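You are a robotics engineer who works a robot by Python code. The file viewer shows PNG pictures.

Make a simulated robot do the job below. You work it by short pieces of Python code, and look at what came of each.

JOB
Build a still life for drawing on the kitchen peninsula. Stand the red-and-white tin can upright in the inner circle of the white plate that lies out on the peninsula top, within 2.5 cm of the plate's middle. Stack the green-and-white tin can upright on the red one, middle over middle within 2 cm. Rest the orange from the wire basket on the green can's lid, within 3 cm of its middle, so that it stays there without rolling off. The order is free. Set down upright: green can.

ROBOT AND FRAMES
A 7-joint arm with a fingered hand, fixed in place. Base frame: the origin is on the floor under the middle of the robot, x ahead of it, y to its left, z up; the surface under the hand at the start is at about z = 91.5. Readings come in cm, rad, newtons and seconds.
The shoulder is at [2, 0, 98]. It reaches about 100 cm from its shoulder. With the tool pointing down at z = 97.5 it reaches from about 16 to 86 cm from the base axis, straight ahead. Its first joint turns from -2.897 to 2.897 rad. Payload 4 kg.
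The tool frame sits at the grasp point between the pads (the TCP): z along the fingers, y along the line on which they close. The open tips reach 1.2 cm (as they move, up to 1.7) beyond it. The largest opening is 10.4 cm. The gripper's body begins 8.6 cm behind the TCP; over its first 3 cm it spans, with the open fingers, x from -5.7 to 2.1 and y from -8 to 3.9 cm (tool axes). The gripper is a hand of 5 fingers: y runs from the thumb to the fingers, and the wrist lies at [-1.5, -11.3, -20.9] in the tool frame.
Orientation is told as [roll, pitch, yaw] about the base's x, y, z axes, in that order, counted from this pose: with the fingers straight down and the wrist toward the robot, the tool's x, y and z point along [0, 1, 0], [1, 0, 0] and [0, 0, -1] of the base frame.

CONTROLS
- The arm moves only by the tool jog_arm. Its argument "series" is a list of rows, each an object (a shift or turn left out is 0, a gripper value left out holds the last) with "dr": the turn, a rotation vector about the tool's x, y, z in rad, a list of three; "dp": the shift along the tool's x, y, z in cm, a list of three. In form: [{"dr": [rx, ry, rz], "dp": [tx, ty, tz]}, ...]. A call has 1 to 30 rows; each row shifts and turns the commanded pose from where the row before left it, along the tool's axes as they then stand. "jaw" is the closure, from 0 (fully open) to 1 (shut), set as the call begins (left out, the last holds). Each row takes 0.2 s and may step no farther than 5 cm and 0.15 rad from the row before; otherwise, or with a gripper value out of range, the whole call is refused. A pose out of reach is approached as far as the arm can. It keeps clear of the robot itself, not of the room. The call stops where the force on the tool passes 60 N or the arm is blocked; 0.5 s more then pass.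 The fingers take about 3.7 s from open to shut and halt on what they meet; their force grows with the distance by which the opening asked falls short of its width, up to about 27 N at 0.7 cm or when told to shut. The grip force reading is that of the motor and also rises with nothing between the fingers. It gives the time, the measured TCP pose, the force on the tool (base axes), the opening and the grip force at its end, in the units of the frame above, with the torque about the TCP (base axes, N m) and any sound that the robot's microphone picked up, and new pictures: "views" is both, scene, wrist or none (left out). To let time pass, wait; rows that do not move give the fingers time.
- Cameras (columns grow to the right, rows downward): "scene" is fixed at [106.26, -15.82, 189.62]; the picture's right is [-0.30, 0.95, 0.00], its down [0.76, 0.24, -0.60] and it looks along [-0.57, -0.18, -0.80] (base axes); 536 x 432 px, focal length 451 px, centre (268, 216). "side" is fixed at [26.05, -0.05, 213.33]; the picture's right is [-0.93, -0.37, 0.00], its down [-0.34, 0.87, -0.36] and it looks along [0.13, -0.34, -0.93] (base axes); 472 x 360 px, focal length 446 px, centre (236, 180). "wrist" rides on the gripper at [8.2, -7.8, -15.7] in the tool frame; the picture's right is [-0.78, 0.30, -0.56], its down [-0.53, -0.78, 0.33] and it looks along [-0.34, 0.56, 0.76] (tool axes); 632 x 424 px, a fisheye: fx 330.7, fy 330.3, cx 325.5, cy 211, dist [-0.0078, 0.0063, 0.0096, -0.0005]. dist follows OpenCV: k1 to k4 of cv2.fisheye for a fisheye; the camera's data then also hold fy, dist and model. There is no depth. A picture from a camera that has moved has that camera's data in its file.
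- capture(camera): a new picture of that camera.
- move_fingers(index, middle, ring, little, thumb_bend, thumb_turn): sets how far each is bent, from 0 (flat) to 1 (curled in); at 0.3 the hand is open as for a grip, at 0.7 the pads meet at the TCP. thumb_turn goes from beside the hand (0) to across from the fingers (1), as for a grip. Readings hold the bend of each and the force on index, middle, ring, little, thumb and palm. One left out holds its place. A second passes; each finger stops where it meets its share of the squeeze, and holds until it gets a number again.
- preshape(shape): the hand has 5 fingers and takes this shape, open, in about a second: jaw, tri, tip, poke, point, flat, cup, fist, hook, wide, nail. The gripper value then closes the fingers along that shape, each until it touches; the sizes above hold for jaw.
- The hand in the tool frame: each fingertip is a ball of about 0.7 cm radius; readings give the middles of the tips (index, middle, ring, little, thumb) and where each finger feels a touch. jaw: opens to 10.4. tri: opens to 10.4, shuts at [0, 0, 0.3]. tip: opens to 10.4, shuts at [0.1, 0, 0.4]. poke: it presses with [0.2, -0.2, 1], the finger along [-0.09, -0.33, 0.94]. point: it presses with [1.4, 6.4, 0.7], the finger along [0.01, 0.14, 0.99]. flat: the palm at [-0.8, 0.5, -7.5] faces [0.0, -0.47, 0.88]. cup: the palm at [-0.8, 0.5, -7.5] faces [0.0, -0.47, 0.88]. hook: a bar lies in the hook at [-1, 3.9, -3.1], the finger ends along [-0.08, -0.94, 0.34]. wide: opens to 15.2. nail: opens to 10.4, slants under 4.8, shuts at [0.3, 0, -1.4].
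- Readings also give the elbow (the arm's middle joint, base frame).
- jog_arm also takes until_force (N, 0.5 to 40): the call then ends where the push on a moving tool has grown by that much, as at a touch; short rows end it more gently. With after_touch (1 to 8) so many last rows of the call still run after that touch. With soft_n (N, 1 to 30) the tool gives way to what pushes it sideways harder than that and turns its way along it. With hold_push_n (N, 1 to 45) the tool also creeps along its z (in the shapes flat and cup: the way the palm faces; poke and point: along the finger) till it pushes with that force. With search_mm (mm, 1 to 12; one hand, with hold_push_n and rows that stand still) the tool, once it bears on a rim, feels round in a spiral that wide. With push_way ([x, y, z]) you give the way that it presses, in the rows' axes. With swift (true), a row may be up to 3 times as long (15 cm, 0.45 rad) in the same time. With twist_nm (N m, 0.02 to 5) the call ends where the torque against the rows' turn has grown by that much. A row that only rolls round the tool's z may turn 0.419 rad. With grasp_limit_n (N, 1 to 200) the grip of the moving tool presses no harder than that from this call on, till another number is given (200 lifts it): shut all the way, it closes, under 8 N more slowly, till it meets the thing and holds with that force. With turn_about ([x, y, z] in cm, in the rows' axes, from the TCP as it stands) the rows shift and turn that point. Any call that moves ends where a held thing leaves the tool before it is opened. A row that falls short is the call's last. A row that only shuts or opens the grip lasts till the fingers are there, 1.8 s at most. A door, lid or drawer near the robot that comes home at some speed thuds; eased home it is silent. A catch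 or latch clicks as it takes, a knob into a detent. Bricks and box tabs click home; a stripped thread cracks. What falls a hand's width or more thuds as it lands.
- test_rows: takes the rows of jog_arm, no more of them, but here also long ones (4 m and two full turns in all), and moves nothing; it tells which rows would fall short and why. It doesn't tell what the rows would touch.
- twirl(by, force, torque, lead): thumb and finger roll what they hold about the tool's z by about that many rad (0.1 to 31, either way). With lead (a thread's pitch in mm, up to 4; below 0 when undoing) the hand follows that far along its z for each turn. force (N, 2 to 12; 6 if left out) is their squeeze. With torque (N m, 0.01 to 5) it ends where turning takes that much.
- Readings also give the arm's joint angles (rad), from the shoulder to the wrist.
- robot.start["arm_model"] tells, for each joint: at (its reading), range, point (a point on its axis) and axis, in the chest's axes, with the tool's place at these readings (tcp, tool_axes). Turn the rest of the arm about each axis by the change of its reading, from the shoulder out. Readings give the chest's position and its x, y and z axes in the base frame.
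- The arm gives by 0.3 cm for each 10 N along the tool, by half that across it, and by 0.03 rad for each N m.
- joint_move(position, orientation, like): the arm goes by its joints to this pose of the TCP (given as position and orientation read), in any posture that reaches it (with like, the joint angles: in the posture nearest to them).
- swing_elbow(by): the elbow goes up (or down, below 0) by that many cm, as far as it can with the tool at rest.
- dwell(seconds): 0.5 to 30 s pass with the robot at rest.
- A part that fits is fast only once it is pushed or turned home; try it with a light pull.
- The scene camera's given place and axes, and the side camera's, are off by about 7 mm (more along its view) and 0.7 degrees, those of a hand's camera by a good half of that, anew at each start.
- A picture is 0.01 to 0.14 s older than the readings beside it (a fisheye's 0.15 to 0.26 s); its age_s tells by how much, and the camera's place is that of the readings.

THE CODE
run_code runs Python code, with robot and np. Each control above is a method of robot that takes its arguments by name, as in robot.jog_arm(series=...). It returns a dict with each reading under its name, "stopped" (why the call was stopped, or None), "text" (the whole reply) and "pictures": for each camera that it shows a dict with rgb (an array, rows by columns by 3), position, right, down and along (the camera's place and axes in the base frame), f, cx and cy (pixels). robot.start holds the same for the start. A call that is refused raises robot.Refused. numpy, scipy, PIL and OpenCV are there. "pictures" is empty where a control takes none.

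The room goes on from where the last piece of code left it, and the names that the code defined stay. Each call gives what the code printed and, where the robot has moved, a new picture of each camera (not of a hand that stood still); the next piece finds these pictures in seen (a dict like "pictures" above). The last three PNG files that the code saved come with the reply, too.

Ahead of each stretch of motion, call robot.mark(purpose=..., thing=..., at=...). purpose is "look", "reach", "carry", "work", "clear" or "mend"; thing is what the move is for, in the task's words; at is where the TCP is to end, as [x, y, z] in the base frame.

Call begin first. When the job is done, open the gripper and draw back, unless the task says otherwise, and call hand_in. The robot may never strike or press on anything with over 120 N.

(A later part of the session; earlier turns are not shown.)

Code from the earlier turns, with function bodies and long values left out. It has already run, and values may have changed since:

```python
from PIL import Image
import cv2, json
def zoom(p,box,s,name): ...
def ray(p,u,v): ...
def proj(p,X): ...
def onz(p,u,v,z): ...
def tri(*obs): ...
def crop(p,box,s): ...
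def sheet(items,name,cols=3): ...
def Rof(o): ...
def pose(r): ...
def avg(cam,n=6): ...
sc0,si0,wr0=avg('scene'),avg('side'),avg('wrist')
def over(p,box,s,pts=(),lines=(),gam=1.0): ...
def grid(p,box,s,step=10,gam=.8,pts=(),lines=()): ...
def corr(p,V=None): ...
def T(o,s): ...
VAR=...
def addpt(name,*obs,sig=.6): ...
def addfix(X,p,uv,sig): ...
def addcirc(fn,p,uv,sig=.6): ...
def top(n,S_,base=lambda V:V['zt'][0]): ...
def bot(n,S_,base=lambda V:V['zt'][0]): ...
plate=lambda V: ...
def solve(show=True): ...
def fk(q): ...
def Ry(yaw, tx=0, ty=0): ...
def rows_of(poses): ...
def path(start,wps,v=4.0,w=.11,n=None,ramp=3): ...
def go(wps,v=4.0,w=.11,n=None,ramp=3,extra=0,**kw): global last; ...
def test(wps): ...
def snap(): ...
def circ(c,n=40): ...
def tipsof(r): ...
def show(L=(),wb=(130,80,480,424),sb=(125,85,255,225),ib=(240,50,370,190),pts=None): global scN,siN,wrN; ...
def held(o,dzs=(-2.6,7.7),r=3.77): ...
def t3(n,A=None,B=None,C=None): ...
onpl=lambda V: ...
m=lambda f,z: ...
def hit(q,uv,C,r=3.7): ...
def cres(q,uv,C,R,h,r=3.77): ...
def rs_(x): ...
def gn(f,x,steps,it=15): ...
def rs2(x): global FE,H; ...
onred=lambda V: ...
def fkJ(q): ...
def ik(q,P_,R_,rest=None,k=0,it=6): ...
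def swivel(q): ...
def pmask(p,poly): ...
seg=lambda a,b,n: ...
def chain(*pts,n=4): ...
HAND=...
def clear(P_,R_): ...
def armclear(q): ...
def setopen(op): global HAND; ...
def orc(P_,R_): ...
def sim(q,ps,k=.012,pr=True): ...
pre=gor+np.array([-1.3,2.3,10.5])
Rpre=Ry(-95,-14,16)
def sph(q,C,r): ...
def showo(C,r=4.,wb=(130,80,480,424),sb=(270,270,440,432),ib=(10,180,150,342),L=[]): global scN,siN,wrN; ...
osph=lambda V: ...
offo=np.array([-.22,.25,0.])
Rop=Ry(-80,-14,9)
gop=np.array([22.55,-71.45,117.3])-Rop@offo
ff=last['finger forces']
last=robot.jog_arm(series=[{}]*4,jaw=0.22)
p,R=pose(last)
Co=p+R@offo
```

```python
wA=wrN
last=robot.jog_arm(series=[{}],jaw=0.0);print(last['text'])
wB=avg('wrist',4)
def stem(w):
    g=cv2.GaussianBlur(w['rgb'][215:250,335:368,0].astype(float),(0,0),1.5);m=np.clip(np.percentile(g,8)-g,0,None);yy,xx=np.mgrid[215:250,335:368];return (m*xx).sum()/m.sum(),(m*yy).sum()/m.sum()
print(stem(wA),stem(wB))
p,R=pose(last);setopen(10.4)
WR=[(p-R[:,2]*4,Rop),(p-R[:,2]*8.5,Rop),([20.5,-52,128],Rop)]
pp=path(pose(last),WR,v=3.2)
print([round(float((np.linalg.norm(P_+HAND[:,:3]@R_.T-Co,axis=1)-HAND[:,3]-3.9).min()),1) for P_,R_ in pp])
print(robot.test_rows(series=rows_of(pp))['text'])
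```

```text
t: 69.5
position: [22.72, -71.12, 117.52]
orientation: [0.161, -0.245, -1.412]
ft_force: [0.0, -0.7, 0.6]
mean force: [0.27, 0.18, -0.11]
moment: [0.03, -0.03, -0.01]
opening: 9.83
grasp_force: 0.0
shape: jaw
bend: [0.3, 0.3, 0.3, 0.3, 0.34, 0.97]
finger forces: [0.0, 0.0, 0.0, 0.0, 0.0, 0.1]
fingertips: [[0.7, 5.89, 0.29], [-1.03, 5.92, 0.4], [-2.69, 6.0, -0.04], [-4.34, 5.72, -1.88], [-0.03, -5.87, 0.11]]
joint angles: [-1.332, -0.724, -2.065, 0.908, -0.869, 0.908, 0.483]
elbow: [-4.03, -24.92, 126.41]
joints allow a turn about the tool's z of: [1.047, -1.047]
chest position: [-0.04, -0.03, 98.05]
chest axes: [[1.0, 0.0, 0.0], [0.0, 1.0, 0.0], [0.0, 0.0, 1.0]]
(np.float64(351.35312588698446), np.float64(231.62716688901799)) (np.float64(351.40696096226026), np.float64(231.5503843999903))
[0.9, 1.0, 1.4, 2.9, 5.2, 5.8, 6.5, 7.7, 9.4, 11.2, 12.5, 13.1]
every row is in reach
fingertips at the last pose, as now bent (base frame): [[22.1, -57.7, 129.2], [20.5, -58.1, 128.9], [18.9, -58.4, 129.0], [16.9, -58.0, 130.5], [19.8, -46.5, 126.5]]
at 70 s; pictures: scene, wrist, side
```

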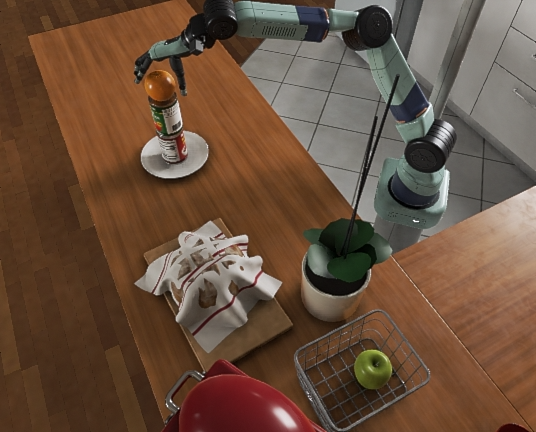

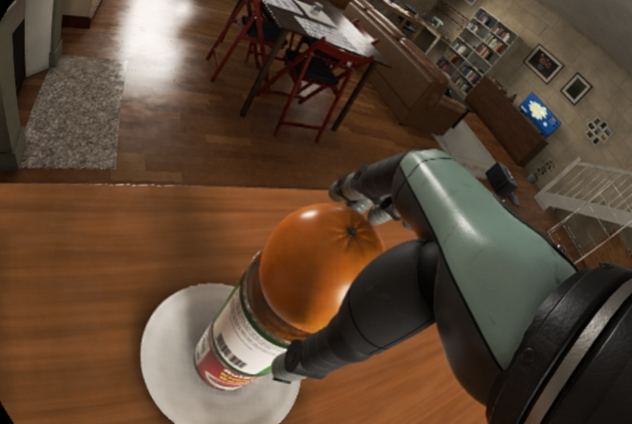

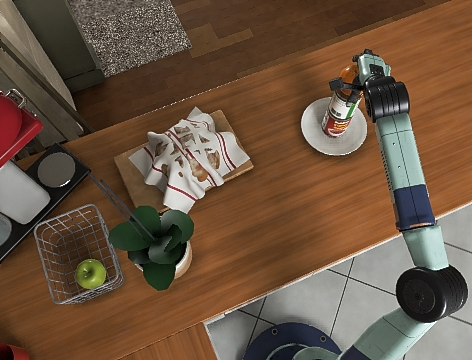

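```python
go([(p-R[:,2]*4+[0,-.3,0],Rop),(p-R[:,2]*8.5,Rop),([20.5,-52,128],Rop)],v=3.0)
showo(np.array([22.55,-71.45,117.4]),3.8,sb=(105,20,245,190),ib=(280,20,420,170),L=[circ([22.55,-71.45,113.6,3.77]),circ(bot('red3','redS',onpl)(VAR)),circ(VAR['plate'])])
df=lambda A,B:Image.fromarray(np.clip(abs(A['rgb'].astype(float)-B['rgb'])*3,0,255).astype(np.uint8))
sheet([df(scN,sc0),df(siN,si0)],'c.png')
```

```text
12 rows
t: 72.5
position: [20.51, -52.03, 128.06]
orientation: [0.16, -0.246, -1.42]
ft_force: [0.3, -0.4, -0.8]
moment: [0.0, 0.0, 0.02]
opening: 9.83
grasp_force: 0.1
shape: jaw
bend: [0.3, 0.3, 0.3, 0.3, 0.34, 0.97]
finger forces: [0.0, 0.1, 0.0, 0.0, 0.0, 0.0]
fingertips: [[0.7, 5.89, 0.29], [-1.03, 5.92, 0.4], [-2.69, 6.0, -0.04], [-4.34, 5.72, -1.88], [-0.03, -5.87, 0.11]]
joint angles: [-0.651, -0.227, -1.637, 1.281, -0.435, 0.953, 0.445]
elbow: [-4.55, -5.08, 135.03]
joints allow a turn about the tool's z of: [1.396, -1.92]
chest position: [-0.04, -0.03, 98.05]
chest axes: [[1.0, 0.0, 0.0], [0.0, 1.0, 0.0], [0.0, 0.0, 1.0]]
at 73 s; pictures: scene, wrist, side, a.png, b.png, c.png
```

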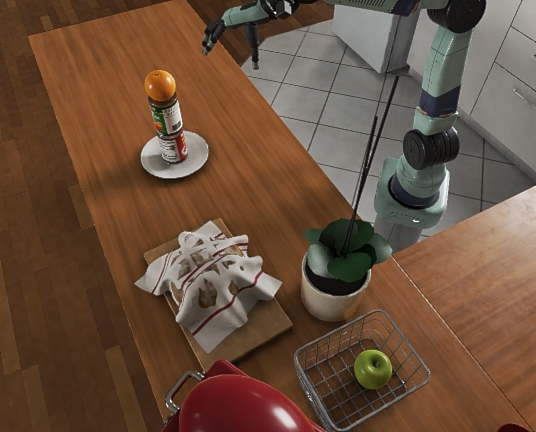

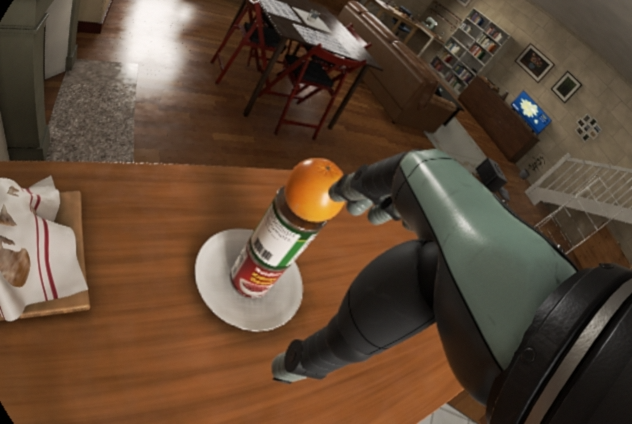

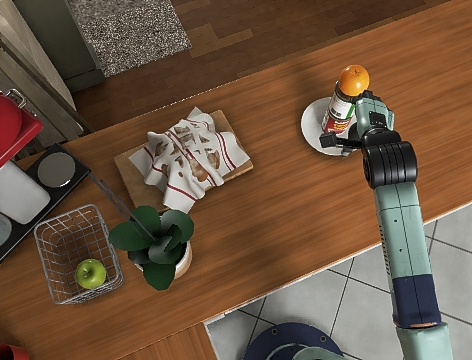

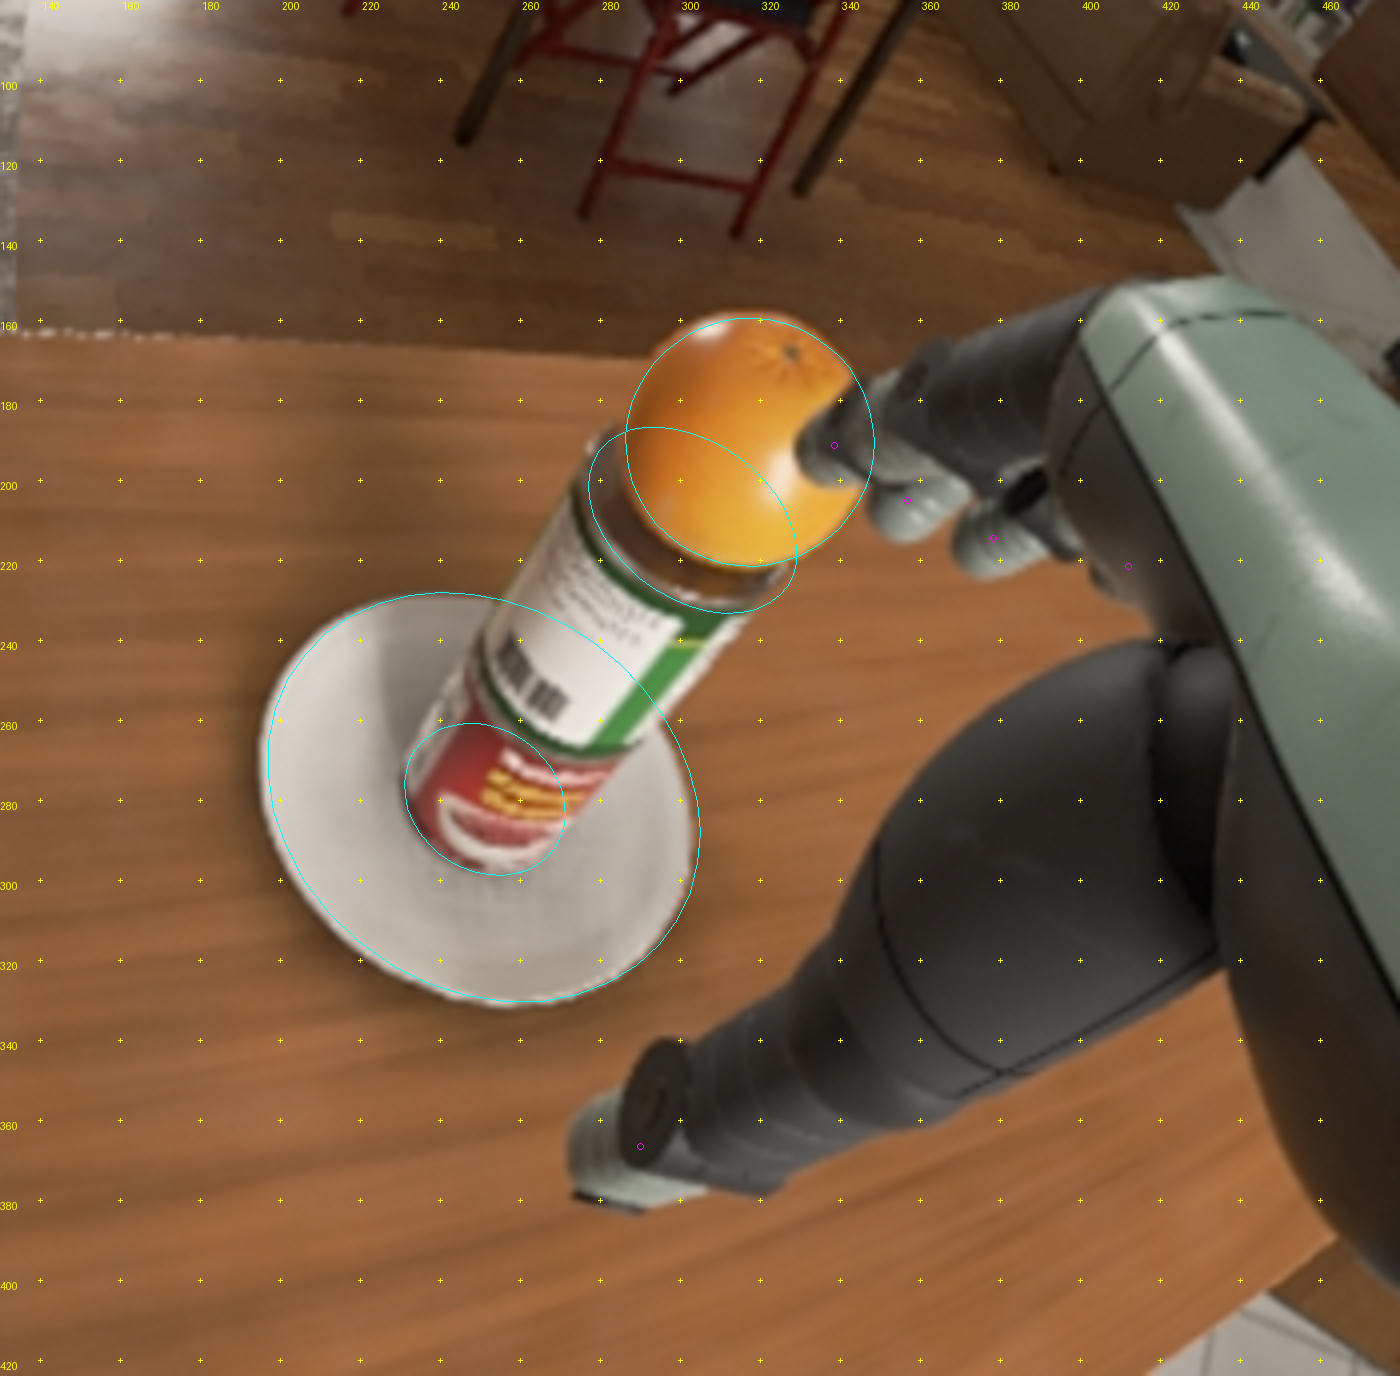

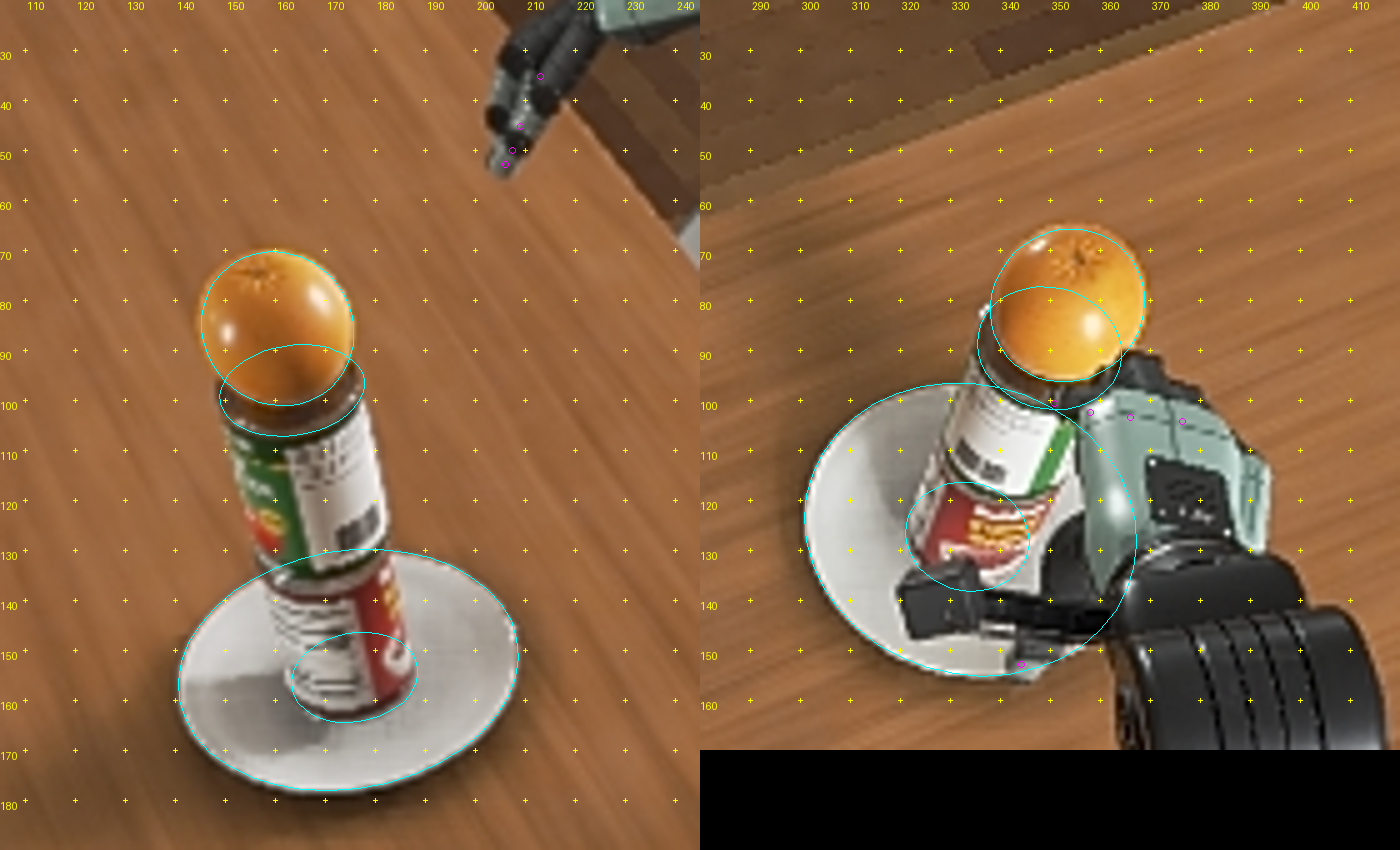

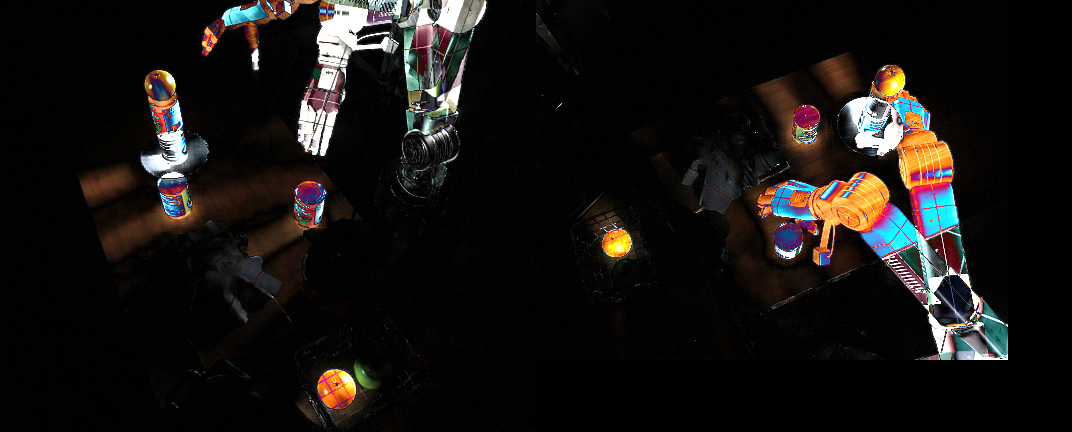

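Request:
hand_in()

```text
Handed in.
```

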